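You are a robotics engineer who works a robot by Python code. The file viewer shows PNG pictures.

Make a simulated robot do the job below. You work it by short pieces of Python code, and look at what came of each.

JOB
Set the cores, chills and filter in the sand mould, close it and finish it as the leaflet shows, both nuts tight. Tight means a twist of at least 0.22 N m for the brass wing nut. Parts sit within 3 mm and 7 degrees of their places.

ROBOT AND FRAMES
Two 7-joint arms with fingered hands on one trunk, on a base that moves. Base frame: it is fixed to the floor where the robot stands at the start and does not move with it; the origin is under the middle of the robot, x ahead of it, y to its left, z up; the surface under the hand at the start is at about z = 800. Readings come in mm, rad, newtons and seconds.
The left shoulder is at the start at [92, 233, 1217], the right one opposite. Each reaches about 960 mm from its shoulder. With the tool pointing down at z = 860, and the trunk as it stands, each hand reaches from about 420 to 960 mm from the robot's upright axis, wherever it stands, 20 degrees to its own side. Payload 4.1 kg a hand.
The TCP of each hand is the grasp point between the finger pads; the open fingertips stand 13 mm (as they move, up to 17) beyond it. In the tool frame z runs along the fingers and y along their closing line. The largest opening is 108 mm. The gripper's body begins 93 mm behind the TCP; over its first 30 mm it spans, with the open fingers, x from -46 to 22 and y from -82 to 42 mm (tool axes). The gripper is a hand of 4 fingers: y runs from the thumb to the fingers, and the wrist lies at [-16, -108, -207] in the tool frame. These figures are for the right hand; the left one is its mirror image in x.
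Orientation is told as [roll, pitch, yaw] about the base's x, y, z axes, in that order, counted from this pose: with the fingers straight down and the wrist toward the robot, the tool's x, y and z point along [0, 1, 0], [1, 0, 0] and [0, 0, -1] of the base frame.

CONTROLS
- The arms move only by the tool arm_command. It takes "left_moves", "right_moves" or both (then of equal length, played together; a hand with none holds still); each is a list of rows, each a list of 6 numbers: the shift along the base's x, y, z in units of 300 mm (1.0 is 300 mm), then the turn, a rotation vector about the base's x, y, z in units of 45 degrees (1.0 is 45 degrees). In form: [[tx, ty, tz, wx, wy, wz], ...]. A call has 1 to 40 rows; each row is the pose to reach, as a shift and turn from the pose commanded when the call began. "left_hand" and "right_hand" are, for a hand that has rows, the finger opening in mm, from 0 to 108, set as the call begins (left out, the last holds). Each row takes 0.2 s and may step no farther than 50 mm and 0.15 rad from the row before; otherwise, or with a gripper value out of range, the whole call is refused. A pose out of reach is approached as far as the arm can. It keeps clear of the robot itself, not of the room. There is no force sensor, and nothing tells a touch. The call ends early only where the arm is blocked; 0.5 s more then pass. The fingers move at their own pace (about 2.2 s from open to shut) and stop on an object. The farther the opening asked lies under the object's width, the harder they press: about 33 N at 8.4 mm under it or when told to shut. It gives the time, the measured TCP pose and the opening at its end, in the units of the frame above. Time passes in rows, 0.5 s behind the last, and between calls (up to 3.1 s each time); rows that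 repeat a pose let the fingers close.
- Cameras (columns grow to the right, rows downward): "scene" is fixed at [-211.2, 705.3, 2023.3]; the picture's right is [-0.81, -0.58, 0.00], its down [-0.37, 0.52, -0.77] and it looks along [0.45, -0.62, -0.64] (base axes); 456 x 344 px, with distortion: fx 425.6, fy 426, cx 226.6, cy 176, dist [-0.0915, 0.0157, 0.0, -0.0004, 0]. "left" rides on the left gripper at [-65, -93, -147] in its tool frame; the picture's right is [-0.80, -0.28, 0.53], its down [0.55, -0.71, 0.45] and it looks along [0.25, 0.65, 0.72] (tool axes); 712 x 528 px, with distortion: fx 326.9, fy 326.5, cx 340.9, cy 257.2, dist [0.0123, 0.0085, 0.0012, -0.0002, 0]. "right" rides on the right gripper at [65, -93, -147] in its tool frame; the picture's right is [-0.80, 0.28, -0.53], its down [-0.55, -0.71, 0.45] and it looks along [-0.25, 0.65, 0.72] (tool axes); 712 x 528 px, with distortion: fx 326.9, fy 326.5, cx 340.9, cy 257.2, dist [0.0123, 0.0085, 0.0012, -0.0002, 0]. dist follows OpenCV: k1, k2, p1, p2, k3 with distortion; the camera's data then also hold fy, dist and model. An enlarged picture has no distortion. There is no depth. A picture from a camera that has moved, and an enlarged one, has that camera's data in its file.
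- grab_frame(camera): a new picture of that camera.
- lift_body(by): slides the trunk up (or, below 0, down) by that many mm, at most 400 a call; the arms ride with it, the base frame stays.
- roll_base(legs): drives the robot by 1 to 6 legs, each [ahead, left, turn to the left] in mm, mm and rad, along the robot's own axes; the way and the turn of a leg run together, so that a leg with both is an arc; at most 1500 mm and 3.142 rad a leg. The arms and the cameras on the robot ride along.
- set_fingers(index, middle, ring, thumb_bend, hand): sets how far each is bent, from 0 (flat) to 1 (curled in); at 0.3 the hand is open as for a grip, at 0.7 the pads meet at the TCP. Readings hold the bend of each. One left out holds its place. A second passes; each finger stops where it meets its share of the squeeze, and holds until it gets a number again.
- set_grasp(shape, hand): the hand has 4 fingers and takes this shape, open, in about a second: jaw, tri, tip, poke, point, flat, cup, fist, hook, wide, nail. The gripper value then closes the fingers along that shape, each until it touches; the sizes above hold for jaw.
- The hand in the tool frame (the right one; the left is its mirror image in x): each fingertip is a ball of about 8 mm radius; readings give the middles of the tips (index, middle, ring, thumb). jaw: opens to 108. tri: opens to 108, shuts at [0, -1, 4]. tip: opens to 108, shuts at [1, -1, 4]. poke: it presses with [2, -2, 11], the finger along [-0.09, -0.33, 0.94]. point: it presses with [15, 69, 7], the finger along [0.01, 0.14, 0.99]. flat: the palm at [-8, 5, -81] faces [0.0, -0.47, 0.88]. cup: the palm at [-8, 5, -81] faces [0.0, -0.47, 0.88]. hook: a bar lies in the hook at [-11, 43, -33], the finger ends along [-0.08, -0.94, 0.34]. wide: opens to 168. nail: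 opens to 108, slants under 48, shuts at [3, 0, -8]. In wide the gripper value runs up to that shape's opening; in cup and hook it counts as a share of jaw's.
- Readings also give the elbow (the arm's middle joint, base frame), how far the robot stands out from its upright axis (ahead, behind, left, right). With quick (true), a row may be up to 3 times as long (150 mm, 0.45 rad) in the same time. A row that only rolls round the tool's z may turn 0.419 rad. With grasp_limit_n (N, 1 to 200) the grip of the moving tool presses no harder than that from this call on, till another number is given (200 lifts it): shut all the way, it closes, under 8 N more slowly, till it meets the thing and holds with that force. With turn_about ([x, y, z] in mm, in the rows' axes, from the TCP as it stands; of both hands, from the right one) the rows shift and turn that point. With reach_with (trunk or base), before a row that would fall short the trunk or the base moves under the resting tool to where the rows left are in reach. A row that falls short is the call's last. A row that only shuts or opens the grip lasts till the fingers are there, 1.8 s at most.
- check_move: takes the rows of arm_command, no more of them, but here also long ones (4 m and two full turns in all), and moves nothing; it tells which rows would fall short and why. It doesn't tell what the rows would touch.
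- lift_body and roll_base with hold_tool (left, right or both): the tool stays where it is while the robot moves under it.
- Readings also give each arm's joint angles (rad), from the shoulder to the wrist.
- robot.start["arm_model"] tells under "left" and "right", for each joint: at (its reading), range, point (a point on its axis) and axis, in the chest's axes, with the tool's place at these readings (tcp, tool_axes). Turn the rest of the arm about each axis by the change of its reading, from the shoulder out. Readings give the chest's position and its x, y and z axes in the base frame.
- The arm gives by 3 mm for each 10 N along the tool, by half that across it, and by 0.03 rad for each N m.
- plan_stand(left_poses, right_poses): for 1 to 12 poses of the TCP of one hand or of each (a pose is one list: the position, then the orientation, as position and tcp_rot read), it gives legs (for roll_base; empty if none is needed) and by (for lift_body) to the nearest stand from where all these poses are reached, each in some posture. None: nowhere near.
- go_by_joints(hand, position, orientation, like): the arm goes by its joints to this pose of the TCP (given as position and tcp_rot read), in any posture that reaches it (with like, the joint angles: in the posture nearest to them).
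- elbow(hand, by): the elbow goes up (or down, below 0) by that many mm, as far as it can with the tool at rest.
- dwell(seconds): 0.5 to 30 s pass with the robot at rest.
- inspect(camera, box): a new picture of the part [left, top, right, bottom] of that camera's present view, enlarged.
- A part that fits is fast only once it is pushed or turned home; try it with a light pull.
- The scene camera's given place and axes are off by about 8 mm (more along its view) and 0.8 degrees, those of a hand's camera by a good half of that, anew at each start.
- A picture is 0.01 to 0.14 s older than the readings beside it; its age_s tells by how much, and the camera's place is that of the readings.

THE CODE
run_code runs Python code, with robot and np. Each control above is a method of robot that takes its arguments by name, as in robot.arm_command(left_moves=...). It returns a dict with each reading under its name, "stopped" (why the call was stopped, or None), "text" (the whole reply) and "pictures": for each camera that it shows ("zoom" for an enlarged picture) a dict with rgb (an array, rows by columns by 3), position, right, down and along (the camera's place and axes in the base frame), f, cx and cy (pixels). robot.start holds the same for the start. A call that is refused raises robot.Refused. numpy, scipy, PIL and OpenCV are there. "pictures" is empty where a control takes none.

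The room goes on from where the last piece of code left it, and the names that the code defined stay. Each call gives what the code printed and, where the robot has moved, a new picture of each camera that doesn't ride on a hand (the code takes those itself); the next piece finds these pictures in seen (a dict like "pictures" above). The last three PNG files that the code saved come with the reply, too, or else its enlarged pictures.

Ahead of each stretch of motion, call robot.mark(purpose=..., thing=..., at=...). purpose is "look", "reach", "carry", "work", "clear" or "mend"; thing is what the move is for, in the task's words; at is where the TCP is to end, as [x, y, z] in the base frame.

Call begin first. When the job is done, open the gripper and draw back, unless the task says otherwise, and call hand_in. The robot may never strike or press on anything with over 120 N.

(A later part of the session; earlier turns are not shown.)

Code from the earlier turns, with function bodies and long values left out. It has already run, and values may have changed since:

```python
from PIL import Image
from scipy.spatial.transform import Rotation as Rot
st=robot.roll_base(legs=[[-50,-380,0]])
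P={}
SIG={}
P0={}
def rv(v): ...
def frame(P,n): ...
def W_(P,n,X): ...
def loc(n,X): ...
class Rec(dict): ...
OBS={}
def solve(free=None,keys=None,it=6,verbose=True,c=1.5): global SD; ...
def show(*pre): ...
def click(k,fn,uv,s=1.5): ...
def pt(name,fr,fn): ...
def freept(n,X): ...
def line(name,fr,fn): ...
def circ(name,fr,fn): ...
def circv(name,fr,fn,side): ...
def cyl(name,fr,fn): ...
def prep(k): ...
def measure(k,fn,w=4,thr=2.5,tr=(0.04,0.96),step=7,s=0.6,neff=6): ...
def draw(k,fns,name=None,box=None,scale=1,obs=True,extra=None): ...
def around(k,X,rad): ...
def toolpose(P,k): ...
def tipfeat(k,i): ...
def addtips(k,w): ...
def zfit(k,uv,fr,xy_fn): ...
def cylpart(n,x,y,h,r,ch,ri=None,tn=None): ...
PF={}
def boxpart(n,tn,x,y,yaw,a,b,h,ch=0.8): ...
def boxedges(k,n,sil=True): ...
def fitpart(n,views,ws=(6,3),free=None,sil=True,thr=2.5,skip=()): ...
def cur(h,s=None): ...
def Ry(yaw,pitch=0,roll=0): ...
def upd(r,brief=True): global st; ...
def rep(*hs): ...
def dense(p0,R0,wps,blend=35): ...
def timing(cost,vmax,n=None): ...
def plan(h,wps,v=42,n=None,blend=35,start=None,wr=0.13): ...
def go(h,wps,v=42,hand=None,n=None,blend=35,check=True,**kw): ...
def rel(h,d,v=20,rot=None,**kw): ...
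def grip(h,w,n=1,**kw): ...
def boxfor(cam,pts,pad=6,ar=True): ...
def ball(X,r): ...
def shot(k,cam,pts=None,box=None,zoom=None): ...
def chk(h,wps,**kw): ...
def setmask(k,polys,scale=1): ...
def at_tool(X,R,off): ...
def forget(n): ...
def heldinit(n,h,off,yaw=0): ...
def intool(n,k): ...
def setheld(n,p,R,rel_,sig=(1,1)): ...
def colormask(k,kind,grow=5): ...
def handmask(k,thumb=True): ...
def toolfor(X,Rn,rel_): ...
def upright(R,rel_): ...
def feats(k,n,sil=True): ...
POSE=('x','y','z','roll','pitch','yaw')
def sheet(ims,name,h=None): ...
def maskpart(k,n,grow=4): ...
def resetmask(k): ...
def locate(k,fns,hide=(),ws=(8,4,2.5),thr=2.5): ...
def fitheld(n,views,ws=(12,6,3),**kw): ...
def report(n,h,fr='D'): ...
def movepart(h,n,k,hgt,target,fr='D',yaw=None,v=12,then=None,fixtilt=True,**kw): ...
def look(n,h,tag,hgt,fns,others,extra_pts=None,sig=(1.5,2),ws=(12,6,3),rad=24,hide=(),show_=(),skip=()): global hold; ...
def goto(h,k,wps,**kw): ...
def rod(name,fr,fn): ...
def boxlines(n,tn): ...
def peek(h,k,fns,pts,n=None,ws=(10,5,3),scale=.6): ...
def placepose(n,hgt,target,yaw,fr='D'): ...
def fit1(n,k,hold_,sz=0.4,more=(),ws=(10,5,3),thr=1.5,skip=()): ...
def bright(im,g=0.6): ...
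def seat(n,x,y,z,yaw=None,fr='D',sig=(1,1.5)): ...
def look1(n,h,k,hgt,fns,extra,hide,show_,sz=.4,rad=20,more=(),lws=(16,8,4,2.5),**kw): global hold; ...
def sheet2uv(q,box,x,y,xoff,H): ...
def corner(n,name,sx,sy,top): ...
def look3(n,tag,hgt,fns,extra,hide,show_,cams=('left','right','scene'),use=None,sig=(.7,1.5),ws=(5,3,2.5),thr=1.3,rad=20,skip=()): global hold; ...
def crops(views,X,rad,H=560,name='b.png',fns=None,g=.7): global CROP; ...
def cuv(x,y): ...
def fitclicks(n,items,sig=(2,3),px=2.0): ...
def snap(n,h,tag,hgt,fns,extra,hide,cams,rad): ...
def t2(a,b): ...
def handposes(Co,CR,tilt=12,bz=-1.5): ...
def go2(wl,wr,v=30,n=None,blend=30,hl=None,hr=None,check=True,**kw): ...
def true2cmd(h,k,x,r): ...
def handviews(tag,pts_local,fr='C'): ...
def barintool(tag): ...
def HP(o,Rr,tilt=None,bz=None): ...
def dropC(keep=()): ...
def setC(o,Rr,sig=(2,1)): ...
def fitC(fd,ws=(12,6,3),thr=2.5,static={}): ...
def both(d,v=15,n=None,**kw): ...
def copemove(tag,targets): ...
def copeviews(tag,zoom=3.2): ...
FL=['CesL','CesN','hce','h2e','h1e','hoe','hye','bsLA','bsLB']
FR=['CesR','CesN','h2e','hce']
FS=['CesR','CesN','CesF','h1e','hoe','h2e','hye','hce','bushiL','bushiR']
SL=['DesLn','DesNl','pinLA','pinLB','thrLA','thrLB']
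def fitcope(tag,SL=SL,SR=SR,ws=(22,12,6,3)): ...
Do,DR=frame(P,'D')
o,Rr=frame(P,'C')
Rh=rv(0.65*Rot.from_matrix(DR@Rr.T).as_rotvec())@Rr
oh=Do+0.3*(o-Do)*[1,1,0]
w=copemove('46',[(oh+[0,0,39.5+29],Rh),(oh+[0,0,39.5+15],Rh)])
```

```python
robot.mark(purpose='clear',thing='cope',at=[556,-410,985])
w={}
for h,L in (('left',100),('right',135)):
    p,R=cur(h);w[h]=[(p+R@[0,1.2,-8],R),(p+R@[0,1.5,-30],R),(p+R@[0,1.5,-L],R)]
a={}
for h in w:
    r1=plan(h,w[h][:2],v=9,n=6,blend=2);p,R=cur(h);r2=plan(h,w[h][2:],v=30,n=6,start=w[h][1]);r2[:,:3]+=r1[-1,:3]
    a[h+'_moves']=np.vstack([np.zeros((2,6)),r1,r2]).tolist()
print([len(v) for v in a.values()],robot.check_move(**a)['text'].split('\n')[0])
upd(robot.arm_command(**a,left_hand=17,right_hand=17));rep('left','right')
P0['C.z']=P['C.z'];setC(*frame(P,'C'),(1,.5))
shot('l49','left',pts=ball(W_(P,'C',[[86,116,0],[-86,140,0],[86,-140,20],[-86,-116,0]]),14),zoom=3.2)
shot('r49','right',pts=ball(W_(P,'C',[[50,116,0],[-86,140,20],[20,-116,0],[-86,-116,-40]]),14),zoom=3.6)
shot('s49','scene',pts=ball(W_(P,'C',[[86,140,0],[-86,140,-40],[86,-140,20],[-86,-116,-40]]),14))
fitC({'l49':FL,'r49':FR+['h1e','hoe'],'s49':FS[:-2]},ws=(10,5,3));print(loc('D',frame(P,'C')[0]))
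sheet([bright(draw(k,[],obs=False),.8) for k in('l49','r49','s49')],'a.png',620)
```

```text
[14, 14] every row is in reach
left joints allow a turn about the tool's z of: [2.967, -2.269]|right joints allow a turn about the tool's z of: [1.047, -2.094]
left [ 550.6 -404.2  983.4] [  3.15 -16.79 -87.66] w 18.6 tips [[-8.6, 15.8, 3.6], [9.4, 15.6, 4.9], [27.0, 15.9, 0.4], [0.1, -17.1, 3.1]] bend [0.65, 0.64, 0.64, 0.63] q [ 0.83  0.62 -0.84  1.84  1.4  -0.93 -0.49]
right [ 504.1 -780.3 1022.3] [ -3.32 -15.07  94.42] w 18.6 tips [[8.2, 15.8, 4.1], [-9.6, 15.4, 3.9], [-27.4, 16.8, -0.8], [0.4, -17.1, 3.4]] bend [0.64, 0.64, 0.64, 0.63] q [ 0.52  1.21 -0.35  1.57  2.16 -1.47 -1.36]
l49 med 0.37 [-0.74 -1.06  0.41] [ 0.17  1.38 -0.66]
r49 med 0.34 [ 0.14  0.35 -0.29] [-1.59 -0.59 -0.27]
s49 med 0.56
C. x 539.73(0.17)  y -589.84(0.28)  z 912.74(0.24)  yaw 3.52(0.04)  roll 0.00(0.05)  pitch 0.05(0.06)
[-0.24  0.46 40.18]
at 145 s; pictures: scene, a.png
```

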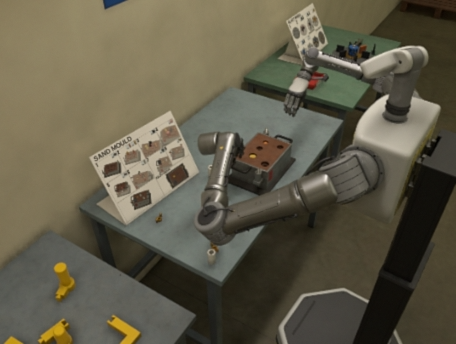

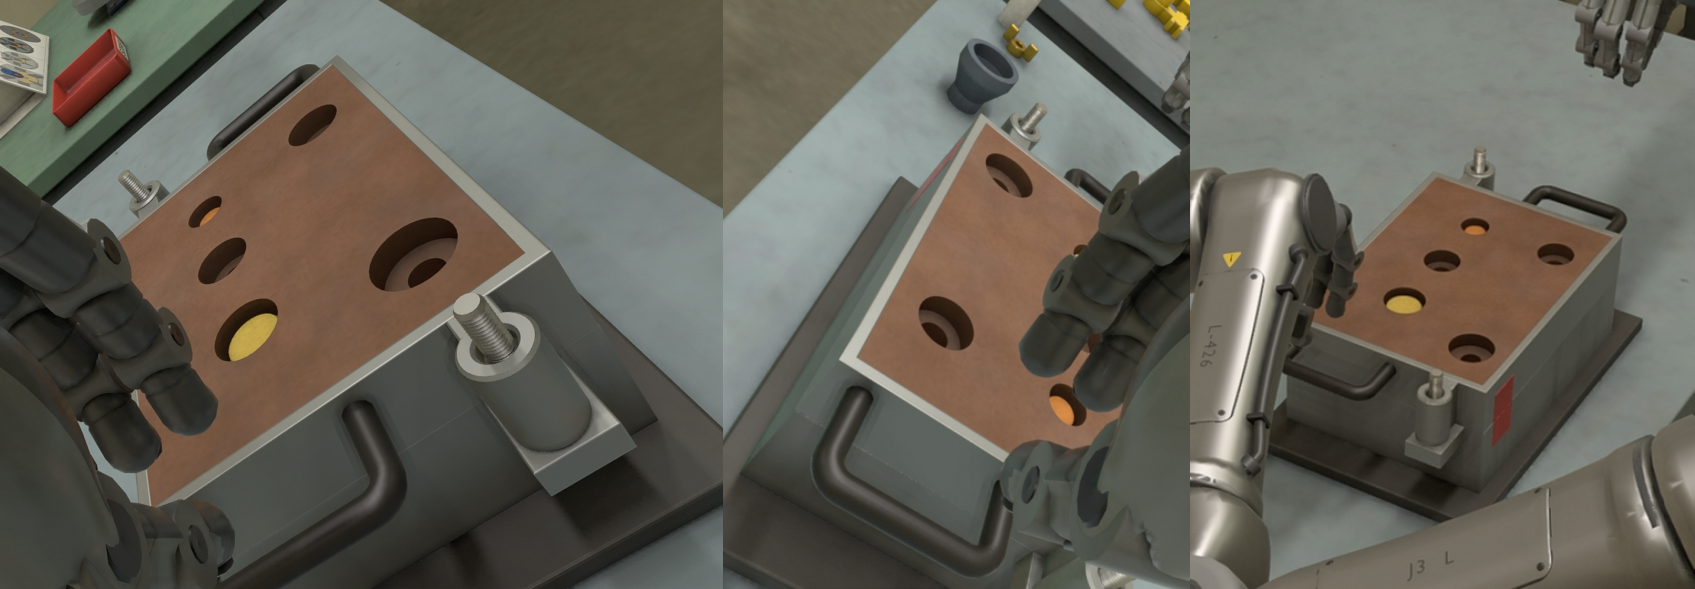

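```python
for q in ['C.'+a for a in POSE]: P0[q]=P[q];SIG[q]=max(SD[q],.02)
R=Ry(-55);tgt=at_tool([P['sl1.x'],P['sl1.y'],P['sl1.z']-8],R,[0.6,-0.3,0])
H2=W_(P,'C',[P['h2.x'],P['h2.y'],0]);H1=W_(P,'C',[P['h1.x'],P['h1.y'],0]);HC=W_(P,'C',[P['hc.x'],P['hc.y'],0]);print(H1,H2,HC)
robot.mark(purpose='reach',thing='sleeve',at=tgt.tolist())
upd(robot.set_grasp(shape='tri',hand='left'))
print(chk('left',[(tgt+[0,0,120],R),(tgt,R),(tgt+[0,0,160],R),(H2+[0,0,90],Ry(-35)),(H2+[0,0,35],Ry(-35))]))
go('left',[(tgt+[0,0,135],R),(tgt+[0,0,24],R)],hand=46,v=34,blend=55);rep('left')
lfF=['CesF']
peek('left','l50',feats('l11','sl1'),ball(W_(P,'sl1',[[0,0,0],[0,0,-54]]),24),'sl1')
```

```text
[ 560.47 -598.5   912.72] [ 491.96 -657.82  912.78] [ 483.4  -518.14  912.79]
every row is in reach
left joints allow a turn about the tool's z of: [0.524, -1.745]
left [ 697.5 -431.5  872.1] [ -0.06   0.23 -55.18] w 46.4 tips [[-8.2, 31.0, 4.5], [8.9, 31.4, 4.3], [28.6, -8.2, -59.7], [2.9, -30.7, 3.3]] bend [0.53, 0.53, 0.95, 0.52] q [ 1.02  0.27 -1.01  1.11  1.03 -0.87 -0.06]
l50 edges 199 med 0.48 [ 0.21 -0.8  -0.14] [ 0.38  0.42 -0.46]
sl1 in tool [ 2.05 -2.67 18.43] yaw 55.15548290170554
at 148 s; pictures: scene, a.png
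```

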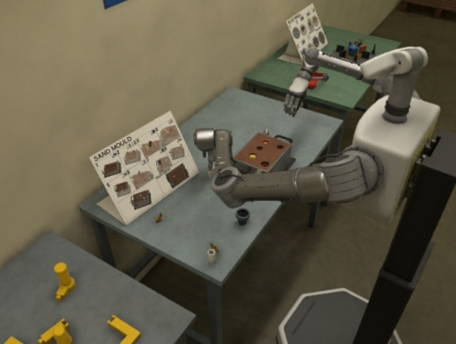

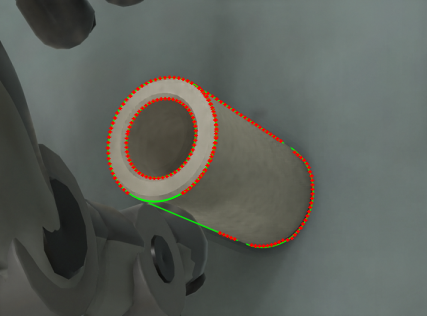

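```python
def descend_on(h,n,k,want,fns,pts,tol=(1.8,2.5,2.2),v=12):
    for i in range(3):
        e=intool(n,k)[0]-np.array(want)
        if i and (np.abs(e)<tol).all(): break
        p,R=cur(h);d=R@e*(1 if i==0 else .7)
        go(h,[(p+d*[1,1,0.4],R),(p+d,R)] if i==0 else [(p+d,R)],v=v if i==0 else 5,blend=3,check=False)
        k=k+'b';shot(k,h,pts=pts,zoom=4);locate(k,fns,ws=(14,7,3));print(n,'in tool',intool(n,k)[0])
    draw(k,fns,'a.png',scale=.7);return k
k=descend_on('left','sl1','l50',[0.6,-0.3,-8],feats('l11','sl1'),ball(W_(P,'sl1',[[0,0,0],[0,0,-54]]),24))
h0=intool('sl1',k)
grip('left',23,grasp_limit_n=12);rep('left')
robot.mark(purpose='carry',thing='sleeve',at=(H2+[0,0,35]).tolist())
rel('left',[0,0,50],v=22,check=False);rep('left')
hold=(np.array([0.5,-1,h0[0][2]]),h0[1])
setheld('sl1',*cur('left'),hold,sig=(1.5,3));X=W_(P,'sl1',[[0,0,-3],[0,0,-54]])
shot('l51','left',pts=ball(X,22),zoom=4.5);shot('s51','scene',pts=ball(X,30));resetmask('l51')
for n in ('sl1','sl2'): PF[n]=[n+x for x in('sA','sB','t','b','i')]
fitheld('sl1',['l51'],ws=(14,8,4));hold=intool('sl1','l51');print(hold);show('sl1.')
sheet([draw(k,feats(k,'sl1')) for k in ('l51','s51')],'b.png',450)
```

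```text
left joints allow a turn about the tool's z of: [0.349, -1.745]
l50b edges 218 med 0.43 [-0.35 -0.7  -0.89] [ 0.05  1.81 -0.51]
sl1 in tool [ 0.2  -0.2  -8.69]
left joints allow a turn about the tool's z of: [0.349, -1.745]
left [ 697.1 -427.8  846.1] [  0.06   0.11 -55.18] w 23.5 tips [[-9.9, 18.7, 3.6], [8.8, 18.4, 3.9], [26.9, -8.2, -64.7], [1.4, -18.7, 2.5]] bend [0.62, 0.63, 0.98, 0.6] q [ 1.    0.25 -1.02  1.04  1.03 -0.83 -0.1 ]
left joints allow a turn about the tool's z of: [0.524, -1.92]
left [ 697.7 -430.1  895.1] [  0.06   0.11 -55.18] w 22.3 tips [[-10.4, 18.0, 4.8], [9.5, 18.0, 5.1], [27.2, -7.0, -62.9], [0.7, -21.0, 3.0]] bend [0.62, 0.62, 0.97, 0.6] q [ 1.03  0.3  -0.99  1.17  1.02 -0.92 -0.03]
sl1 edges 164 med 0.38
(array([ 0.24,  0.06, -7.44]), array([[ 0.82,  0.57, -0.  ],
       [ 0.57, -0.82,  0.  ],
       [-0.  , -0.  , -1.  ]]))
sl1. x 697.97(0.55)  y -428.99(0.52)  z 904.15(0.58)  roll 0.39(0.14)  pitch -0.17(0.15)
at 153 s; pictures: scene, a.png, b.png
```

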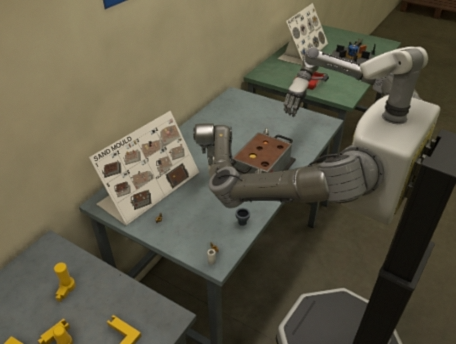

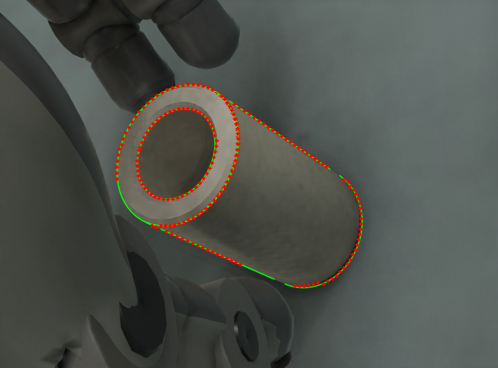

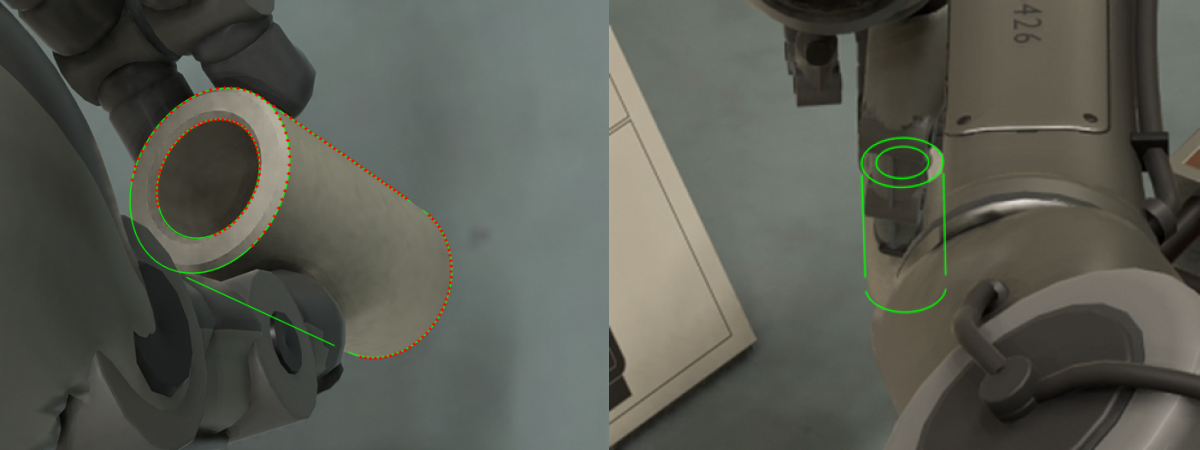

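```python
SH=54.45
R=upright(Ry(-35),hold);tgt=H2+[0,0,6+SH]-R@hold[0]
p,R0_=cur('left')
go('left',[(p+[0,0,110],None),(tgt+[0,0,42],R),(tgt,R)],v=40,blend=45);rep('left')
cF=['CesN','CesR','CesL','CesF','h1e','h2e','hoe','hce','hye']
ex=ball(W_(P,'C',[[-86,-116,0],[-86,-30,0],[20,-65,0],[0,-116,0]]),14)
look3('sl1','52',SH,cF,ex,[],['h2e'],use='lr',rad=22,ws=(14,7,3),sig=(1.5,2),thr=2);report('sl1',SH,'C');print(P['h2.x'],P['h2.y'])
```

```text
left joints allow a turn about the tool's z of: [1.745, -0.698]
left [ 491.6 -656.5  964.2] [  0.11  -0.23 -35.18] w 21.6 tips [[-10.4, 18.0, 4.8], [9.5, 18.0, 5.1], [26.4, -7.2, -61.7], [0.7, -21.0, 3.0]] bend [0.62, 0.62, 0.96, 0.61] q [ 1.12 -0.02 -1.27  1.52  0.47 -1.35  1.11]
l52 edges 114 med 0.82 [0.15 0.76 0.24] [ 1.12 -0.16 -0.67]
r52 edges 235 med 0.51 [ 0.24 -0.19 -0.36] [-0.69 -0.72 -0.02]
sl1 edges 301 med 0.77
in tool [-0.07 -0.6  -7.83]
sl1 top [-53.23 -63.43  60.19] bottom [-52.64 -63.42   5.74] tilt 0.05 -0.57 yaw -3.52 sd [np.float64(0.09), np.float64(0.1), np.float64(0.1), np.float64(0.14), np.float64(0.12), 0]
-51.85282615914622 -64.9258291171164
at 156 s; pictures: scene, b.png
```

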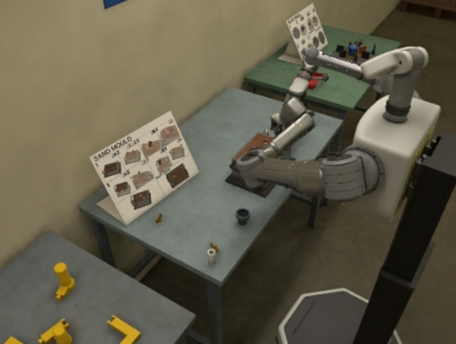

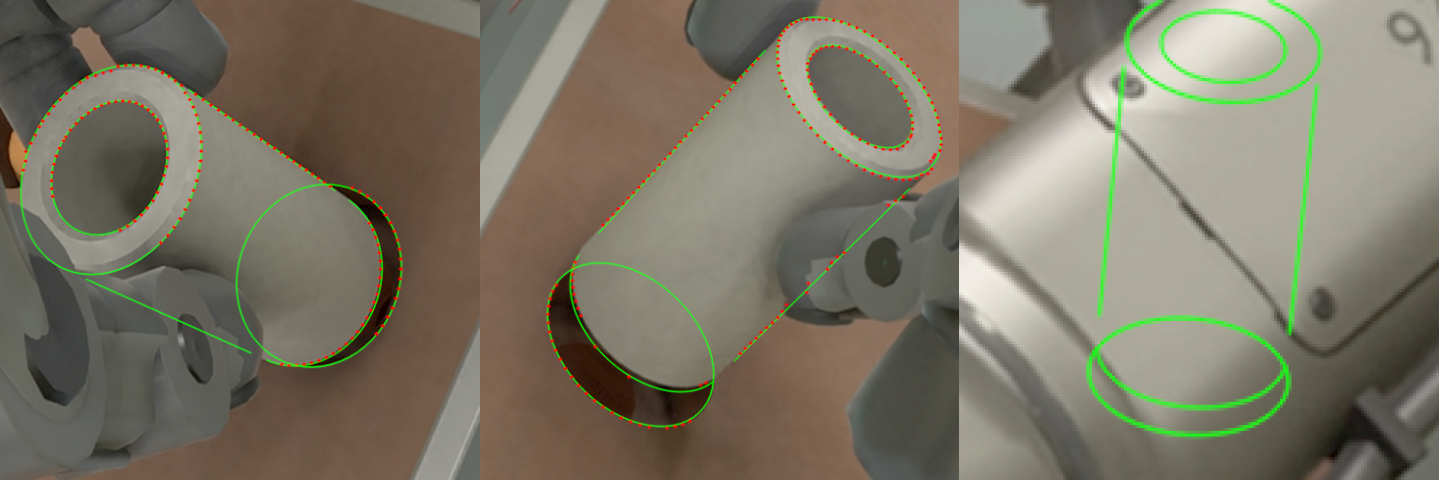

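```python
P['sl.h']=P0['sl.h']=SH=53.7
fitheld('sl1',['l52','r52'],ws=(5,3),thr=2);report('sl1',SH,'C');hold=intool('sl1','l52')
movepart('left','sl1','l52',SH,[P['h2.x'],P['h2.y'],2.6],fr='C',v=4);rep('left')
look3('sl1','53',SH,cF,ex,[],['h2e'],cams=('left','right'),rad=22,ws=(8,4,3),sig=(1,1.5),thr=2);report('sl1',SH,'C')
```

```text
sl1 edges 315 med 0.65
sl1 top [-53.21 -63.45  60.21] bottom [-52.86 -63.33   6.51] tilt 0.15 -0.32 yaw -3.52 sd [np.float64(0.08), np.float64(0.1), np.float64(0.1), np.float64(0.13), np.float64(0.11), 0]
shift [ 1.35 -1.41 -3.91] turn [-0.15  0.32  0.  ]
left joints allow a turn about the tool's z of: [1.745, -0.698]
left [ 493.2 -658.2  961.4] [ -0.4    0.11 -34.66] w 21.6 tips [[-10.4, 18.0, 4.8], [9.5, 18.0, 5.1], [26.4, -7.2, -61.7], [0.7, -21.0, 3.0]] bend [0.62, 0.62, 0.96, 0.61] q [ 1.11 -0.02 -1.27  1.51  0.48 -1.34  1.11]
l53 edges 90 med 0.61 [-0.29  0.53 -0.63] [ 1.11  1.29 -0.77]
r53 edges 227 med 0.57 [ 0.14 -0.35 -0.4 ] [-0.44 -0.81  0.17]
sl1 edges 313 med 0.73
in tool [-0.03 -0.52 -7.71]
sl1 top [-51.77 -65.05  57.19] bottom [-51.94 -65.18   3.49] tilt -0.14 0.22 yaw -3.52 sd [np.float64(0.08), np.float64(0.11), np.float64(0.1), np.float64(0.13), np.float64(0.11), 0]
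at 157 s; pictures: scene, b.png
```

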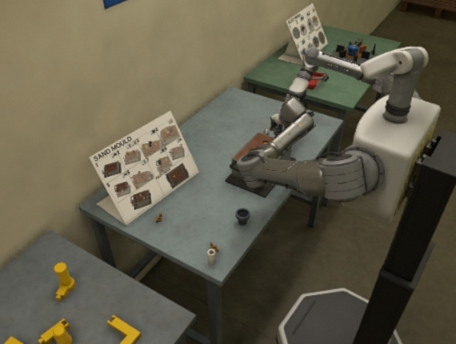

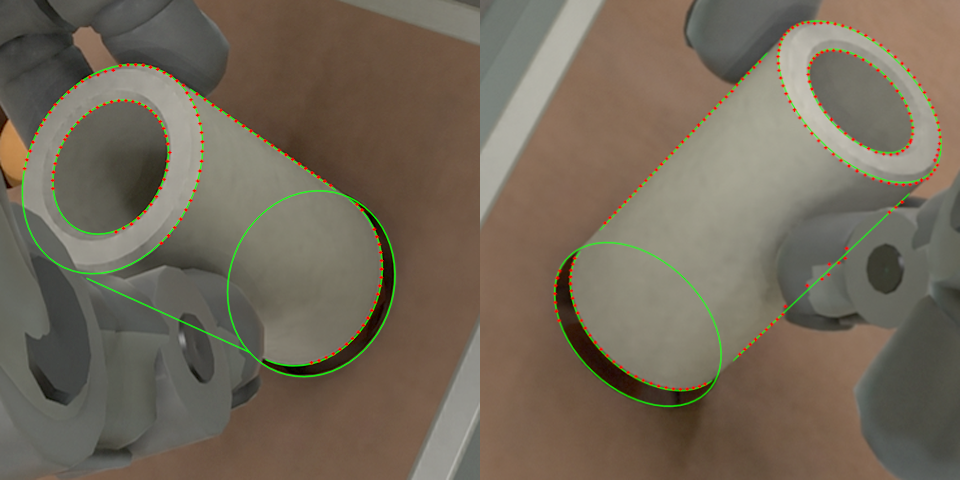

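```python
rel('left',[0.1,0.2,-15.6],v=4,check=False);rep('left')
look3('sl1','54',SH,[f for f in cF if f!='h2e'],ex,[],['h2e'],cams=('left','right'),rad=22,ws=(10,5,3),sig=(1.5,1.5),thr=2,skip=('b',));report('sl1',SH,'C')
```

```text
left joints allow a turn about the tool's z of: [1.745, -0.698]
left [ 492.3 -658.3  946.6] [ -0.4    0.11 -34.66] w 21.6 tips [[-10.4, 18.0, 4.8], [9.5, 18.0, 5.1], [26.4, -7.2, -61.7], [0.7, -21.0, 3.0]] bend [0.62, 0.62, 0.96, 0.61] q [ 1.1  -0.02 -1.3   1.49  0.46 -1.31  1.12]
l54 edges 81 med 0.28 [ 0.93  0.04 -0.11] [-0.04 -0.16 -0.1 ]
r54 edges 204 med 0.5 [ 0.33  0.45 -0.08] [-1.9   0.53 -0.52]
sl1 edges 266 med 0.47
in tool [-0.23 -0.88 -8.37]
sl1 top [-51.9  -64.69  42.1 ] bottom [-51.76 -64.77 -11.6 ] tilt -0.07 -0.11 yaw -3.52 sd [np.float64(0.08), np.float64(0.08), np.float64(0.1), np.float64(0.14), np.float64(0.14), 0]
at 158 s; pictures: scene, b.png
```

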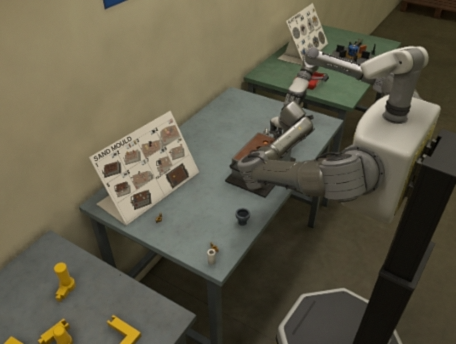

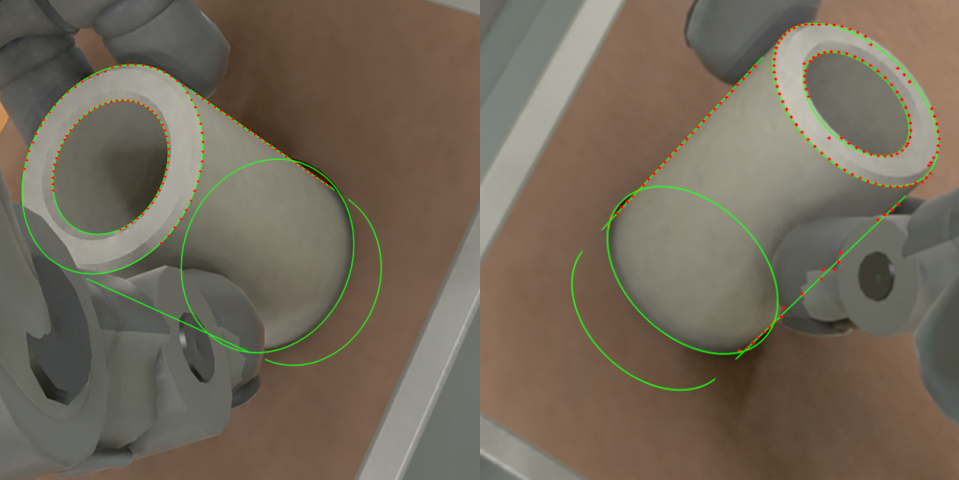

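```python
robot.mark(purpose='clear',thing='sleeve',at=[492,-658,1005])
grip('left',40);forget('sl1')
R=Ry(-35);tgt=at_tool([P['sl2.x'],P['sl2.y'],P['sl2.z']-8],R,[0.6,-0.3,0]);p,R0_=cur('left')
robot.mark(purpose='reach',thing='sleeve',at=tgt.tolist())
go('left',[(p+[0,0,62],R0_),(tgt+[20,-60,150],R),(tgt+[0,0,70],R),(tgt+[0,0,24],R)],v=45,blend=36);rep('left');print(st['left_elbow'])
peek('left','l55',feats('l11','sl2'),np.vstack([ball(W_(P,'sl2',[[0,0,0],[0,0,-54]]),24),ball([438,-106,812],30)]),'sl2',ws=(16,8,3))
```

```text
left joints allow a turn about the tool's z of: [1.745, -0.698]
left joints allow a turn about the tool's z of: [0.349, -1.571]
left [409.5 -51.2 870.2] [  0.    -0.34 -35.24] w 37.6 tips [[-9.4, 28.3, 4.2], [8.0, 28.4, 3.6], [27.3, -7.3, -59.3], [2.2, -29.3, 3.0]] bend [0.55, 0.55, 0.95, 0.56] q [ 0.18  1.37 -0.92  2.22  0.52 -0.57  0.63]
[85.3, 225.0, 1205.9]
l55 edges 209 med 0.62 [-0.14  1.4  -0.12] [1.27 1.21 0.94]
sl2 in tool [-0.34  0.91 16.39] yaw 35.09280306035251
at 165 s; pictures: scene, a.png
```

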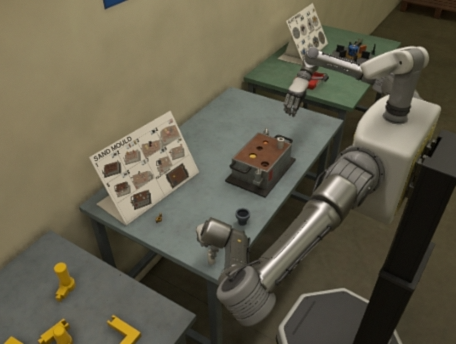

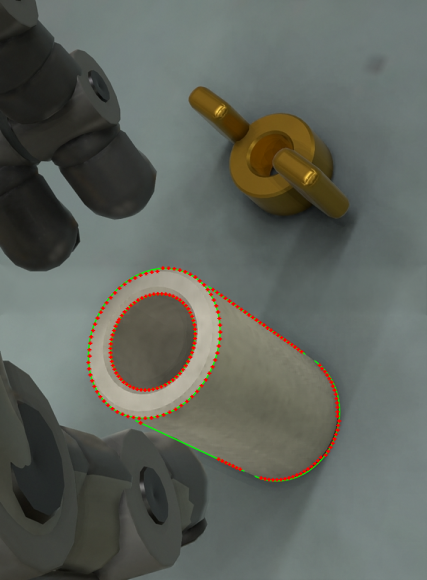

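```python
k=descend_on('left','sl2','l55',[0.6,-0.3,-8],feats('l11','sl2'),np.vstack([ball(W_(P,'sl2',[[0,0,0],[0,0,-54]]),24),ball([438,-106,812],30)]))
h0=intool('sl2',k)
grip('left',23,grasp_limit_n=12);rep('left')
tp=np.array(st['left_fingertips']);assert tp[0,1]-tp[3,1]>33
robot.mark(purpose='carry',thing='sleeve',at=(H1+[0,0,35]).tolist())
hold=(np.array([0.1,-0.6,h0[0][2]+.5]),h0[1])
R=upright(Ry(-35),hold);tgt=H1+[0,0,7+SH]-R@hold[0]
p,R0_=cur('left')
go('left',[(p+[0,0,90],None),(p+[50,-130,165],None),(tgt+[0,0,45],R),(tgt,R)],v=38,blend=45);rep('left')
ex=ball(W_(P,'C',[[-52,-65,0],[20,-65,0],[20,-116,0],[86,-80,0],[-86,-30,0]]),16)
seat('sl1',P['h2.x'],P['h2.y'],42.2,fr='C')
look3('sl2','56',SH,[f for f in cF if f!='h2e'],ex,['sl1'],['h1e'],use='l',rad=22,ws=(16,8,3),sig=(1.0,2),thr=2);report('sl2',SH,'C');print(P['h1.x'],P['h1.y'])
```

```text
left joints allow a turn about the tool's z of: [0.349, -1.745]
l55b edges 189 med 0.72 [0.28 1.   0.65] [1.35 2.24 0.66]
sl2 in tool [ 0.46 -1.85 -6.77]
left joints allow a turn about the tool's z of: [0.349, -1.745]
left [411.  -54.6 846.5] [  0.11  -0.34 -35.24] w 24.6 tips [[-8.8, 18.0, 4.1], [10.0, 18.0, 2.5], [26.9, -8.0, -65.6], [1.0, -17.8, 1.6]] bend [0.63, 0.63, 0.99, 0.61] q [ 0.18  1.31 -0.93  2.17  0.49 -0.56  0.61]
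left joints allow a turn about the tool's z of: [1.571, -1.222]
left [ 561.7 -598.4  967.4] [ -0.11  -0.34 -35.24] w 21.6 tips [[-8.9, 17.4, 5.4], [10.5, 19.2, 4.2], [27.5, -6.5, -60.6], [0.9, -20.6, 2.5]] bend [0.62, 0.62, 0.96, 0.62] q [ 1.13  0.12 -1.23  1.51  0.56 -1.24  0.99]
l56 edges 247 med 0.61 [0.27 0.51 0.22] [-0.26  0.82 -0.66]
r56 edges 88 med 0.66 [ 0.33  0.45 -0.45] [-1.4  0.  -0.2]
sl2 edges 137 med 0.25
in tool [ 0.83  0.67 -6.68]
sl2 top [ 22.37 -10.33  62.39] bottom [21.3  -8.84  8.72] tilt 1.52 1.28 yaw -3.52 sd [np.float64(0.31), np.float64(0.1), np.float64(0.38), np.float64(0.13), np.float64(0.17), 0]
20.168547975231398 -9.926080139994381
at 173 s; pictures: scene, a.png, b.png
```

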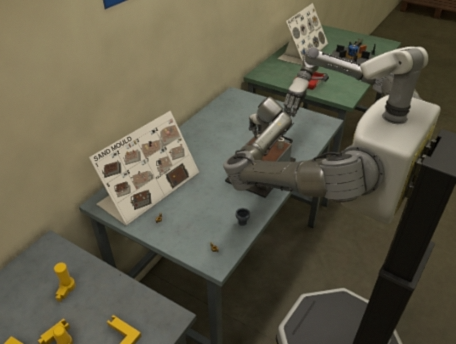

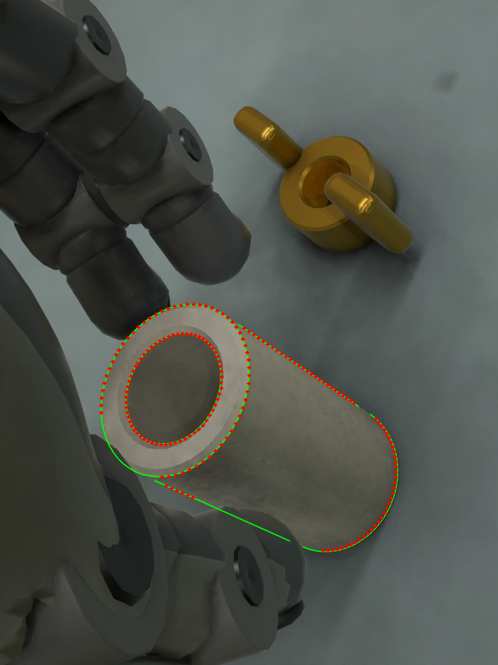

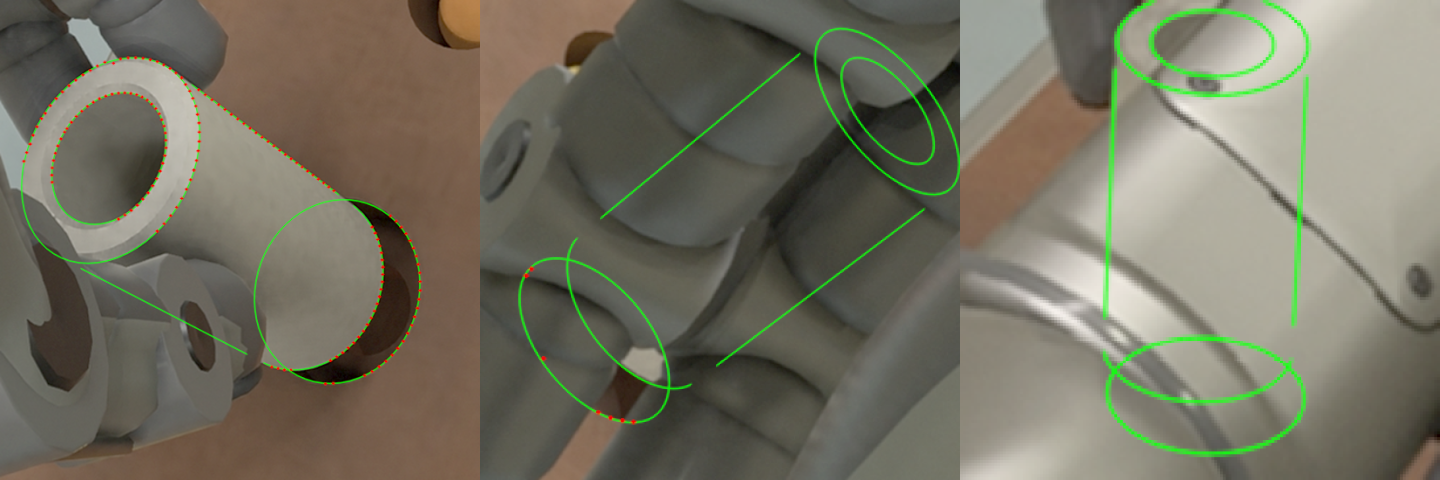

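```python
for key in [q for q in OBS if q[0]=='r56']: OBS.pop(key)
for a,d in zip('xyz',(-.7,.12,.4)): P['sl2.'+a]+=d
hold=intool('sl2','l56')
movepart('left','sl2','l56',SH,[P['h1.x'],P['h1.y'],2.8],fr='C',v=4);rep('left')
look3('sl2','57',SH,[f for f in cF if f!='h2e'],ex,['sl1'],['h1e'],cams=('left','scene'),use='l',rad=22,ws=(8,4,3),sig=(.25,1.5),thr=2);report('sl2',SH,'C')
```

```text
shift [-1.41 -0.04 -6.28] turn [-1.52 -1.28  0.  ]
left joints allow a turn about the tool's z of: [1.745, -1.222]
left [ 558.3 -597.4  959.9] [ -0.8   -2.35 -35.12] w 21.6 tips [[-8.9, 17.4, 5.4], [10.5, 19.2, 4.2], [27.5, -6.5, -60.6], [0.9, -20.6, 2.5]] bend [0.62, 0.62, 0.96, 0.62] q [ 1.1   0.13 -1.24  1.53  0.5  -1.21  1.01]
l57 edges 232 med 0.88 [-0.58  1.86  0.85] [-0.06  1.71  1.11]
sl2 edges 138 med 0.39
in tool [ 0.62  0.31 -7.15]
sl2 top [19.13 -8.49 56.16] bottom [19.34 -8.57  2.46] tilt -0.06 -0.18 yaw -3.52 sd [np.float64(0.16), np.float64(0.09), np.float64(0.18), np.float64(0.12), np.float64(0.14), 0]
at 174 s; pictures: scene, b.png
```

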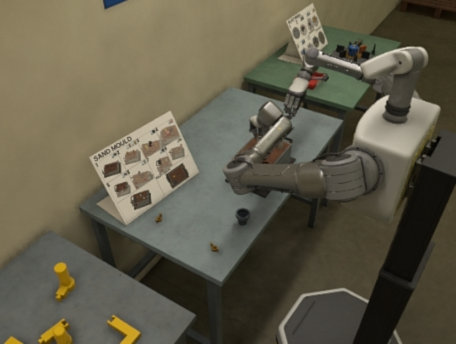

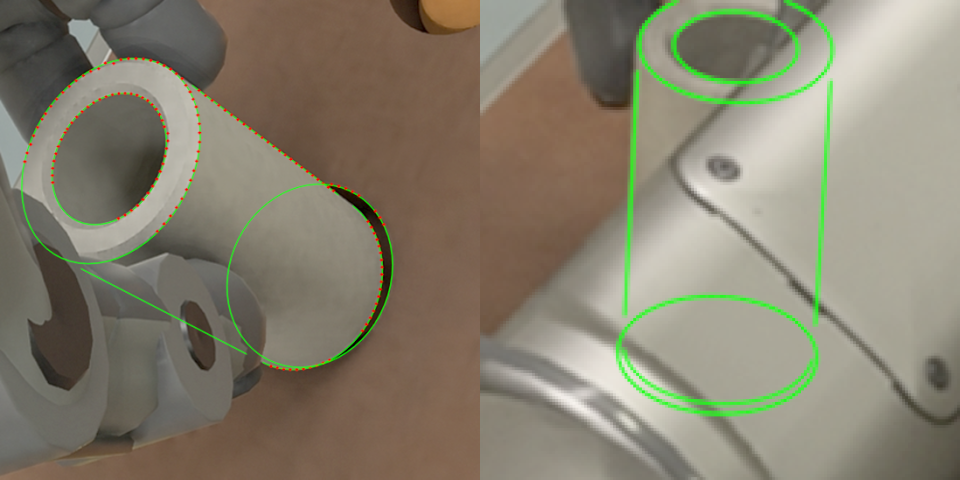

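```python
rel('left',[0.7,-1.15,-0.5],v=3,check=False);rep('left')
look3('sl2','58',SH,[f for f in cF if f!='h2e'],ex,['sl1'],['h1e'],cams=('left','scene'),use='l',rad=22,ws=(8,4,3),sig=(.25,1.5),thr=2);report('sl2',SH,'C')
b=loc('C',W_(P,'sl2',[0,0,-SH]));e=np.array([P['h1.x'],P['h1.y']])-b[:2]
if np.linalg.norm(e)<1.0:
    p,R=cur('left');go('left',[(p+[e[0]*.6,e[1]*.6,-2],R),(p+[e[0]*.6,e[1]*.6,-(b[2]+11.6+.7)],R)],v=4,blend=1,check=False);rep('left')
    look3('sl2','59',SH,[f for f in cF if f not in('h2e','h1e')],ex,['sl1'],['h1e'],cams=('left','scene'),use='l',rad=22,ws=(10,5,3),sig=(.6,1.5),thr=2,skip=('b',));report('sl2',SH,'C')
```

```text
left joints allow a turn about the tool's z of: [1.745, -1.222]
left [ 560.6 -599.   959.9] [ -0.8   -2.35 -35.12] w 21.6 tips [[-8.9, 17.4, 5.4], [10.5, 19.2, 4.2], [27.5, -6.5, -60.6], [0.9, -20.6, 2.5]] bend [0.62, 0.62, 0.96, 0.62] q [ 1.1   0.13 -1.24  1.52  0.5  -1.21  1.01]
l58 edges 219 med 0.59 [-0.62  0.2  -0.  ] [-1.14  1.88  0.72]
sl2 edges 141 med 0.36
in tool [ 0.68  0.4  -7.07]
sl2 top [20.19 -9.48 55.63] bottom [20.25 -9.56  1.93] tilt -0.08 -0.02 yaw -3.52 sd [np.float64(0.16), np.float64(0.09), np.float64(0.18), np.float64(0.13), np.float64(0.14), 0]
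left joints allow a turn about the tool's z of: [1.571, -1.222]
left [ 559.9 -599.2  946.7] [ -0.69  -2.23 -35.18] w 21.9 tips [[-8.9, 17.4, 5.4], [10.5, 19.2, 4.2], [27.5, -6.5, -60.6], [0.9, -20.6, 2.5]] bend [0.62, 0.62, 0.96, 0.62] q [ 1.08  0.12 -1.25  1.5   0.48 -1.19  1.01]
l59 edges 220 med 0.51 [ 1.   -0.34 -0.04] [-0.81  1.02 -0.3 ]
sl2 edges 108 med 0.16
in tool [ 0.83  0.56 -7.38]
sl2 top [ 19.27 -10.39  42.28] bottom [ 19.76 -10.   -11.42] tilt 0.45 -0.45 yaw -3.52 sd [np.float64(0.38), np.float64(0.1), np.float64(0.43), np.float64(0.21), np.float64(0.44), 0]
at 177 s; pictures: scene, b.png
```

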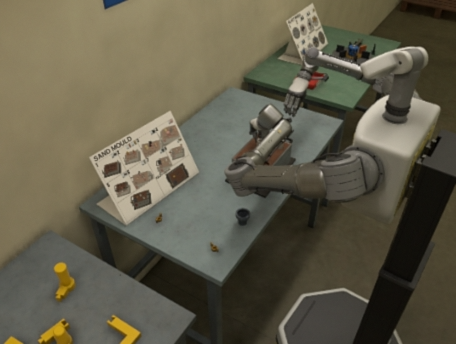

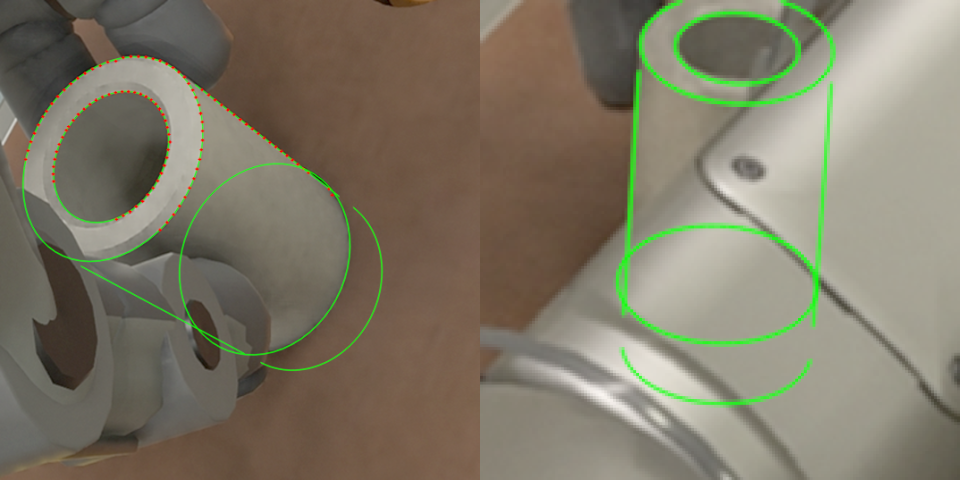

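```python
robot.mark(purpose='clear',thing='sleeve',at=[560,-599,1005])
grip('left',40);forget('sl2')
R=Ry(-40);tgt=at_tool([P['cup.x'],P['cup.y'],P['cup.z']-2.5],R,[1.3,0,0]);p,R0_=cur('left')
robot.mark(purpose='reach',thing='pouring cup',at=tgt.tolist())
go('left',[(p+[0,0,58],R0_),(tgt+[15,-40,140],R),(tgt+[0,0,70],R),(tgt+[0,0,24],R)],v=42,blend=34,hand=72);rep('left');print(st['left_elbow'])
cupP=ball(W_(P,'cup',[[0,0,0],[0,0,-45]]),34)
peek('left','l60',PF['cup'],cupP,'cup',ws=(16,8,3))
seat('sl2',P['h1.x'],P['h1.y'],42.2,fr='C')
shot('s60','scene',pts=ball(W_(P,'C',[[86,140,0],[-86,140,-40],[86,-140,20],[-86,-116,40]]),14));draw('s60',feats('s60','sl1')+feats('s60','sl2'),'b.png',obs=False)
```

```text
left joints allow a turn about the tool's z of: [1.571, -1.222]
left joints allow a turn about the tool's z of: [4.887, -1.222]
left [ 426.  -278.7  873.5] [ -0.17   0.06 -39.94] w 71.2 tips [[-9.0, 43.4, 4.6], [10.2, 44.6, 3.9], [27.3, -7.3, -60.3], [4.6, -44.3, 3.5]] bend [0.43, 0.43, 0.95, 0.45] q [ 0.55  0.88 -1.2   2.25  0.33 -1.07  0.84]
[218.1, 116.8, 1086.5]
l60 edges 253 med 0.45 [0.25 0.09 0.55] [0.44 0.92 0.07]
cup in tool [ 3.31  0.19 21.48] yaw 39.78779040721824
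at 181 s; pictures: scene, a.png, b.png
```

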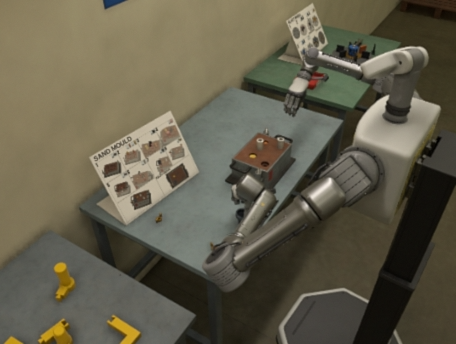

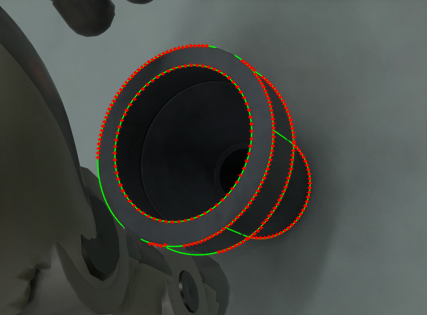

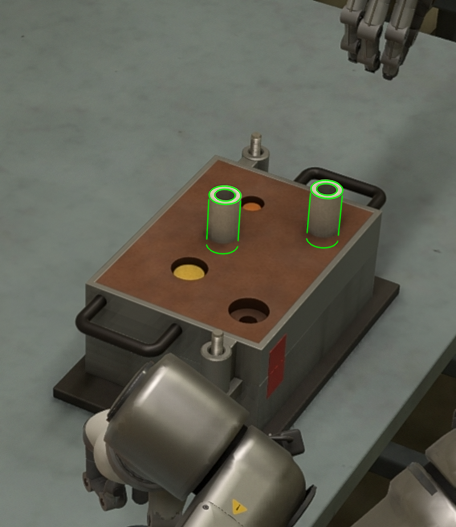

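```python
k=descend_on('left','cup','l60',[1.3,0,-2.7],PF['cup'],cupP,tol=(1.8,2.5,1.8))
h0=intool('cup',k)
grip('left',51.5,grasp_limit_n=12);rep('left')
robot.mark(purpose='carry',thing='pouring cup',at=(HC+[0,0,40]).tolist())
rel('left',[0,0,45],v=20,check=False);rep('left')
hold=(np.array([1.0,-0.5,h0[0][2]]),h0[1]);CH=P['cup.h']
setheld('cup',*cur('left'),hold,sig=(1.5,3));X=W_(P,'cup',[[0,0,-3],[0,0,-50]])
shot('l61','left',pts=ball(X,33),zoom=4.5);resetmask('l61')
fitheld('cup',['l61'],ws=(14,8,4),thr=1.5);hold=intool('cup','l61');print(hold);show('cup.')
Image.fromarray(bright(draw('l61',feats('l61','cup')))).save('a.png')
```

```text
left joints allow a turn about the tool's z of: [4.887, -1.745]
l60b edges 235 med 0.63 [-0.49 -0.11 -0.87] [ 0.5   1.76 -0.1 ]
cup in tool [ 0.28 -1.03 -2.46]
left joints allow a turn about the tool's z of: [4.887, -1.745]
left [ 429.3 -277.9  850.7] [ -0.11   0.   -39.76] w 49.7 tips [[-8.8, 32.7, 5.4], [10.4, 32.7, 4.4], [27.2, -6.8, -64.8], [3.1, -32.6, 2.8]] bend [0.51, 0.52, 0.98, 0.52] q [ 0.53  0.86 -1.23  2.19  0.29 -1.01  0.84]
left joints allow a turn about the tool's z of: [4.887, -1.047]
left [ 428.5 -277.2  895.8] [ -0.11   0.   -39.76] w 49.7 tips [[-10.1, 32.8, 5.1], [10.4, 32.7, 4.4], [27.2, -7.0, -63.1], [3.0, -34.5, 2.8]] bend [0.51, 0.51, 0.96, 0.52] q [ 0.59  0.9  -1.2   2.3   0.37 -1.09  0.86]
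cup edges 243 med 0.5
(array([-0.05, -0.23, -1.56]), array([[ 0.64,  0.77,  0.02],
       [ 0.77, -0.64,  0.01],
       [ 0.03,  0.01, -1.  ]]))
cup. x 429.20(0.51)  y -276.47(0.52)  z 899.72(0.52)  R 28.02(0.03)  r 21.90(0.04)  rb 16.98(0.05)  hb 13.23(0.12)  h 52.80(0.21)  roll -0.52(0.13)  pitch 1.53(0.10)
at 186 s; pictures: scene, a.png
```

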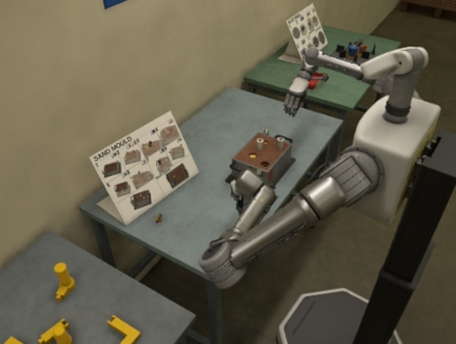

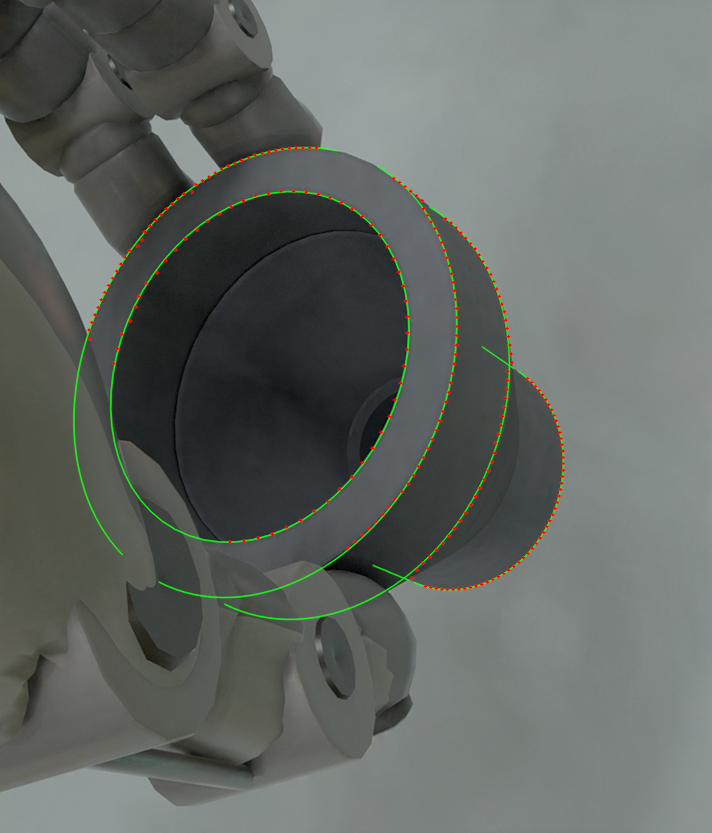

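```python
R=upright(Ry(-40),hold);tgt=HC+[0,0,7+CH]-R@hold[0]
p,R0_=cur('left')
go('left',[(p+[15,-60,115],None),(tgt+[0,0,42],R),(tgt,R)],v=34,blend=35);rep('left')
ex=ball(W_(P,'C',[[-86,110,0],[-86,0,0],[-52,-65,0],[-30,116,0]]),12)
cF2=['CesN','CesL','CesR','hce','hye']
look3('cup','62',CH,cF2,ex,['sl1','sl2'],['hce'],use='lr',rad=30,ws=(14,7,3),sig=(1.2,2),thr=1.5);report('cup',CH,'C');print(P['hc.x'],P['hc.y'],P['hc.r'])
```

```text
left joints allow a turn about the tool's z of: [3.84, -1.92]
left [ 484.5 -517.4  970.4] [  1.6   -0.8  -40.39] w 49.7 tips [[-10.1, 32.8, 5.1], [10.4, 32.7, 4.4], [27.0, -6.7, -60.7], [3.0, -34.5, 2.8]] bend [0.51, 0.51, 0.96, 0.52] q [ 1.    0.33 -1.26  1.95  0.48 -1.37  1.02]
l62 edges 153 med 0.35 [0.03 1.15 0.92] [ 0.44 -0.21 -0.46]
r62 edges 103 med 0.4 [ 0.21 -0.48 -0.37] [-0.63 -1.1   0.41]
cup edges 401 med 0.73
in tool [ 0.26 -0.02 -0.81]
cup top [-51.25  75.03  59.53] bottom [-53.78  73.77   6.81] tilt -1.53 2.71 yaw -3.52 sd [np.float64(0.08), np.float64(0.09), np.float64(0.1), np.float64(0.1), np.float64(0.09), 0]
-51.817605624425184 75.02306757236975 17.627091412111874
at 189 s; pictures: scene, b.png
```

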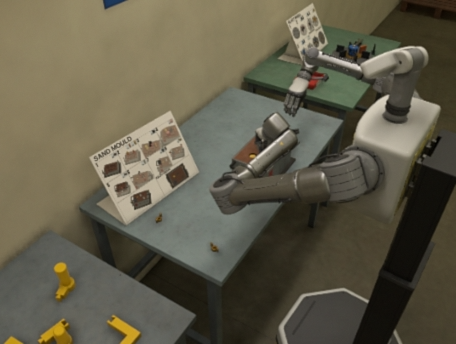

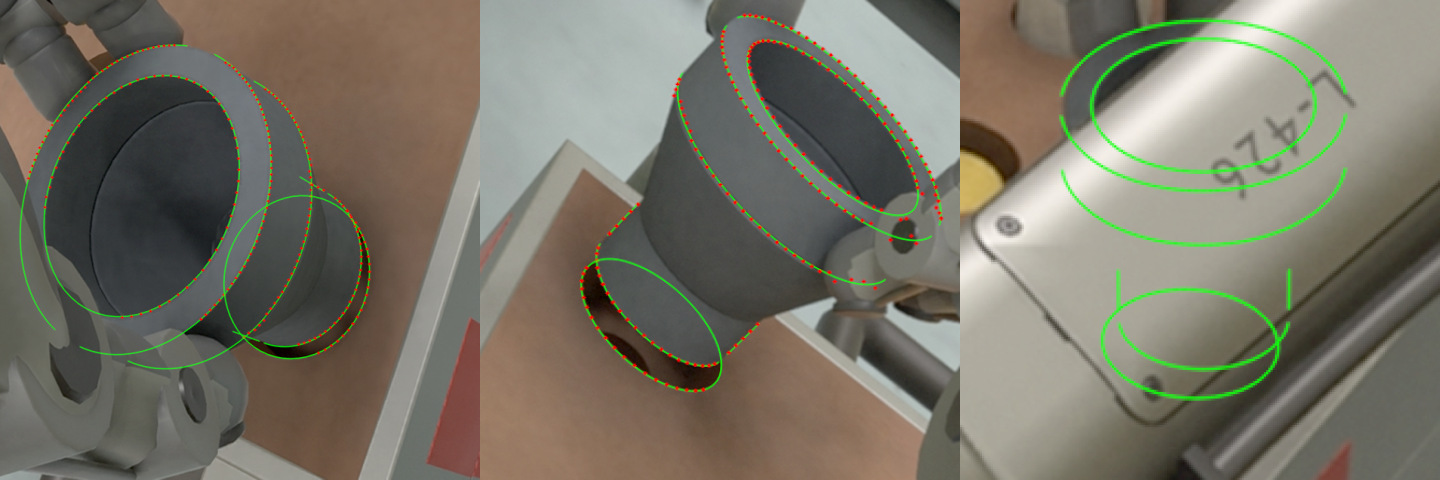

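```python
movepart('left','cup','l62',CH,[P['hc.x'],P['hc.y'],2.6],fr='C',v=5);rep('left')
look3('cup','63',CH,cF2,ex,['sl1','sl2'],['hce'],cams=('left','right'),rad=30,ws=(10,5,3),sig=(1.2,2),thr=1.5);report('cup',CH,'C')
```

```text
shift [-0.58 -0.01 -4.14] turn [ 1.53 -2.71  0.  ]
left joints allow a turn about the tool's z of: [3.84, -0.873]
left [ 484.  -517.4  967. ] [  4.35  -1.6  -40.39] w 49.7 tips [[-10.1, 32.8, 5.1], [10.4, 32.7, 4.4], [27.0, -6.7, -60.7], [3.0, -34.5, 2.8]] bend [0.51, 0.51, 0.96, 0.52] q [ 1.01  0.33 -1.3   1.95  0.43 -1.39  1.03]
l63 edges 136 med 0.27 [-0.18  1.02  0.08] [0.91 0.64 1.  ]
r63 edges 86 med 0.21 [ 0.18 -0.3  -0.24] [-0.75 -0.47  0.06]
cup edges 406 med 0.74
in tool [ 0.3   0.04 -0.69]
cup top [-51.73  75.75  56.39] bottom [-52.28  75.48   3.6 ] tilt -0.33 0.62 yaw -3.52 sd [np.float64(0.08), np.float64(0.09), np.float64(0.1), np.float64(0.1), np.float64(0.09), 0]
at 190 s; pictures: scene, b.png
```

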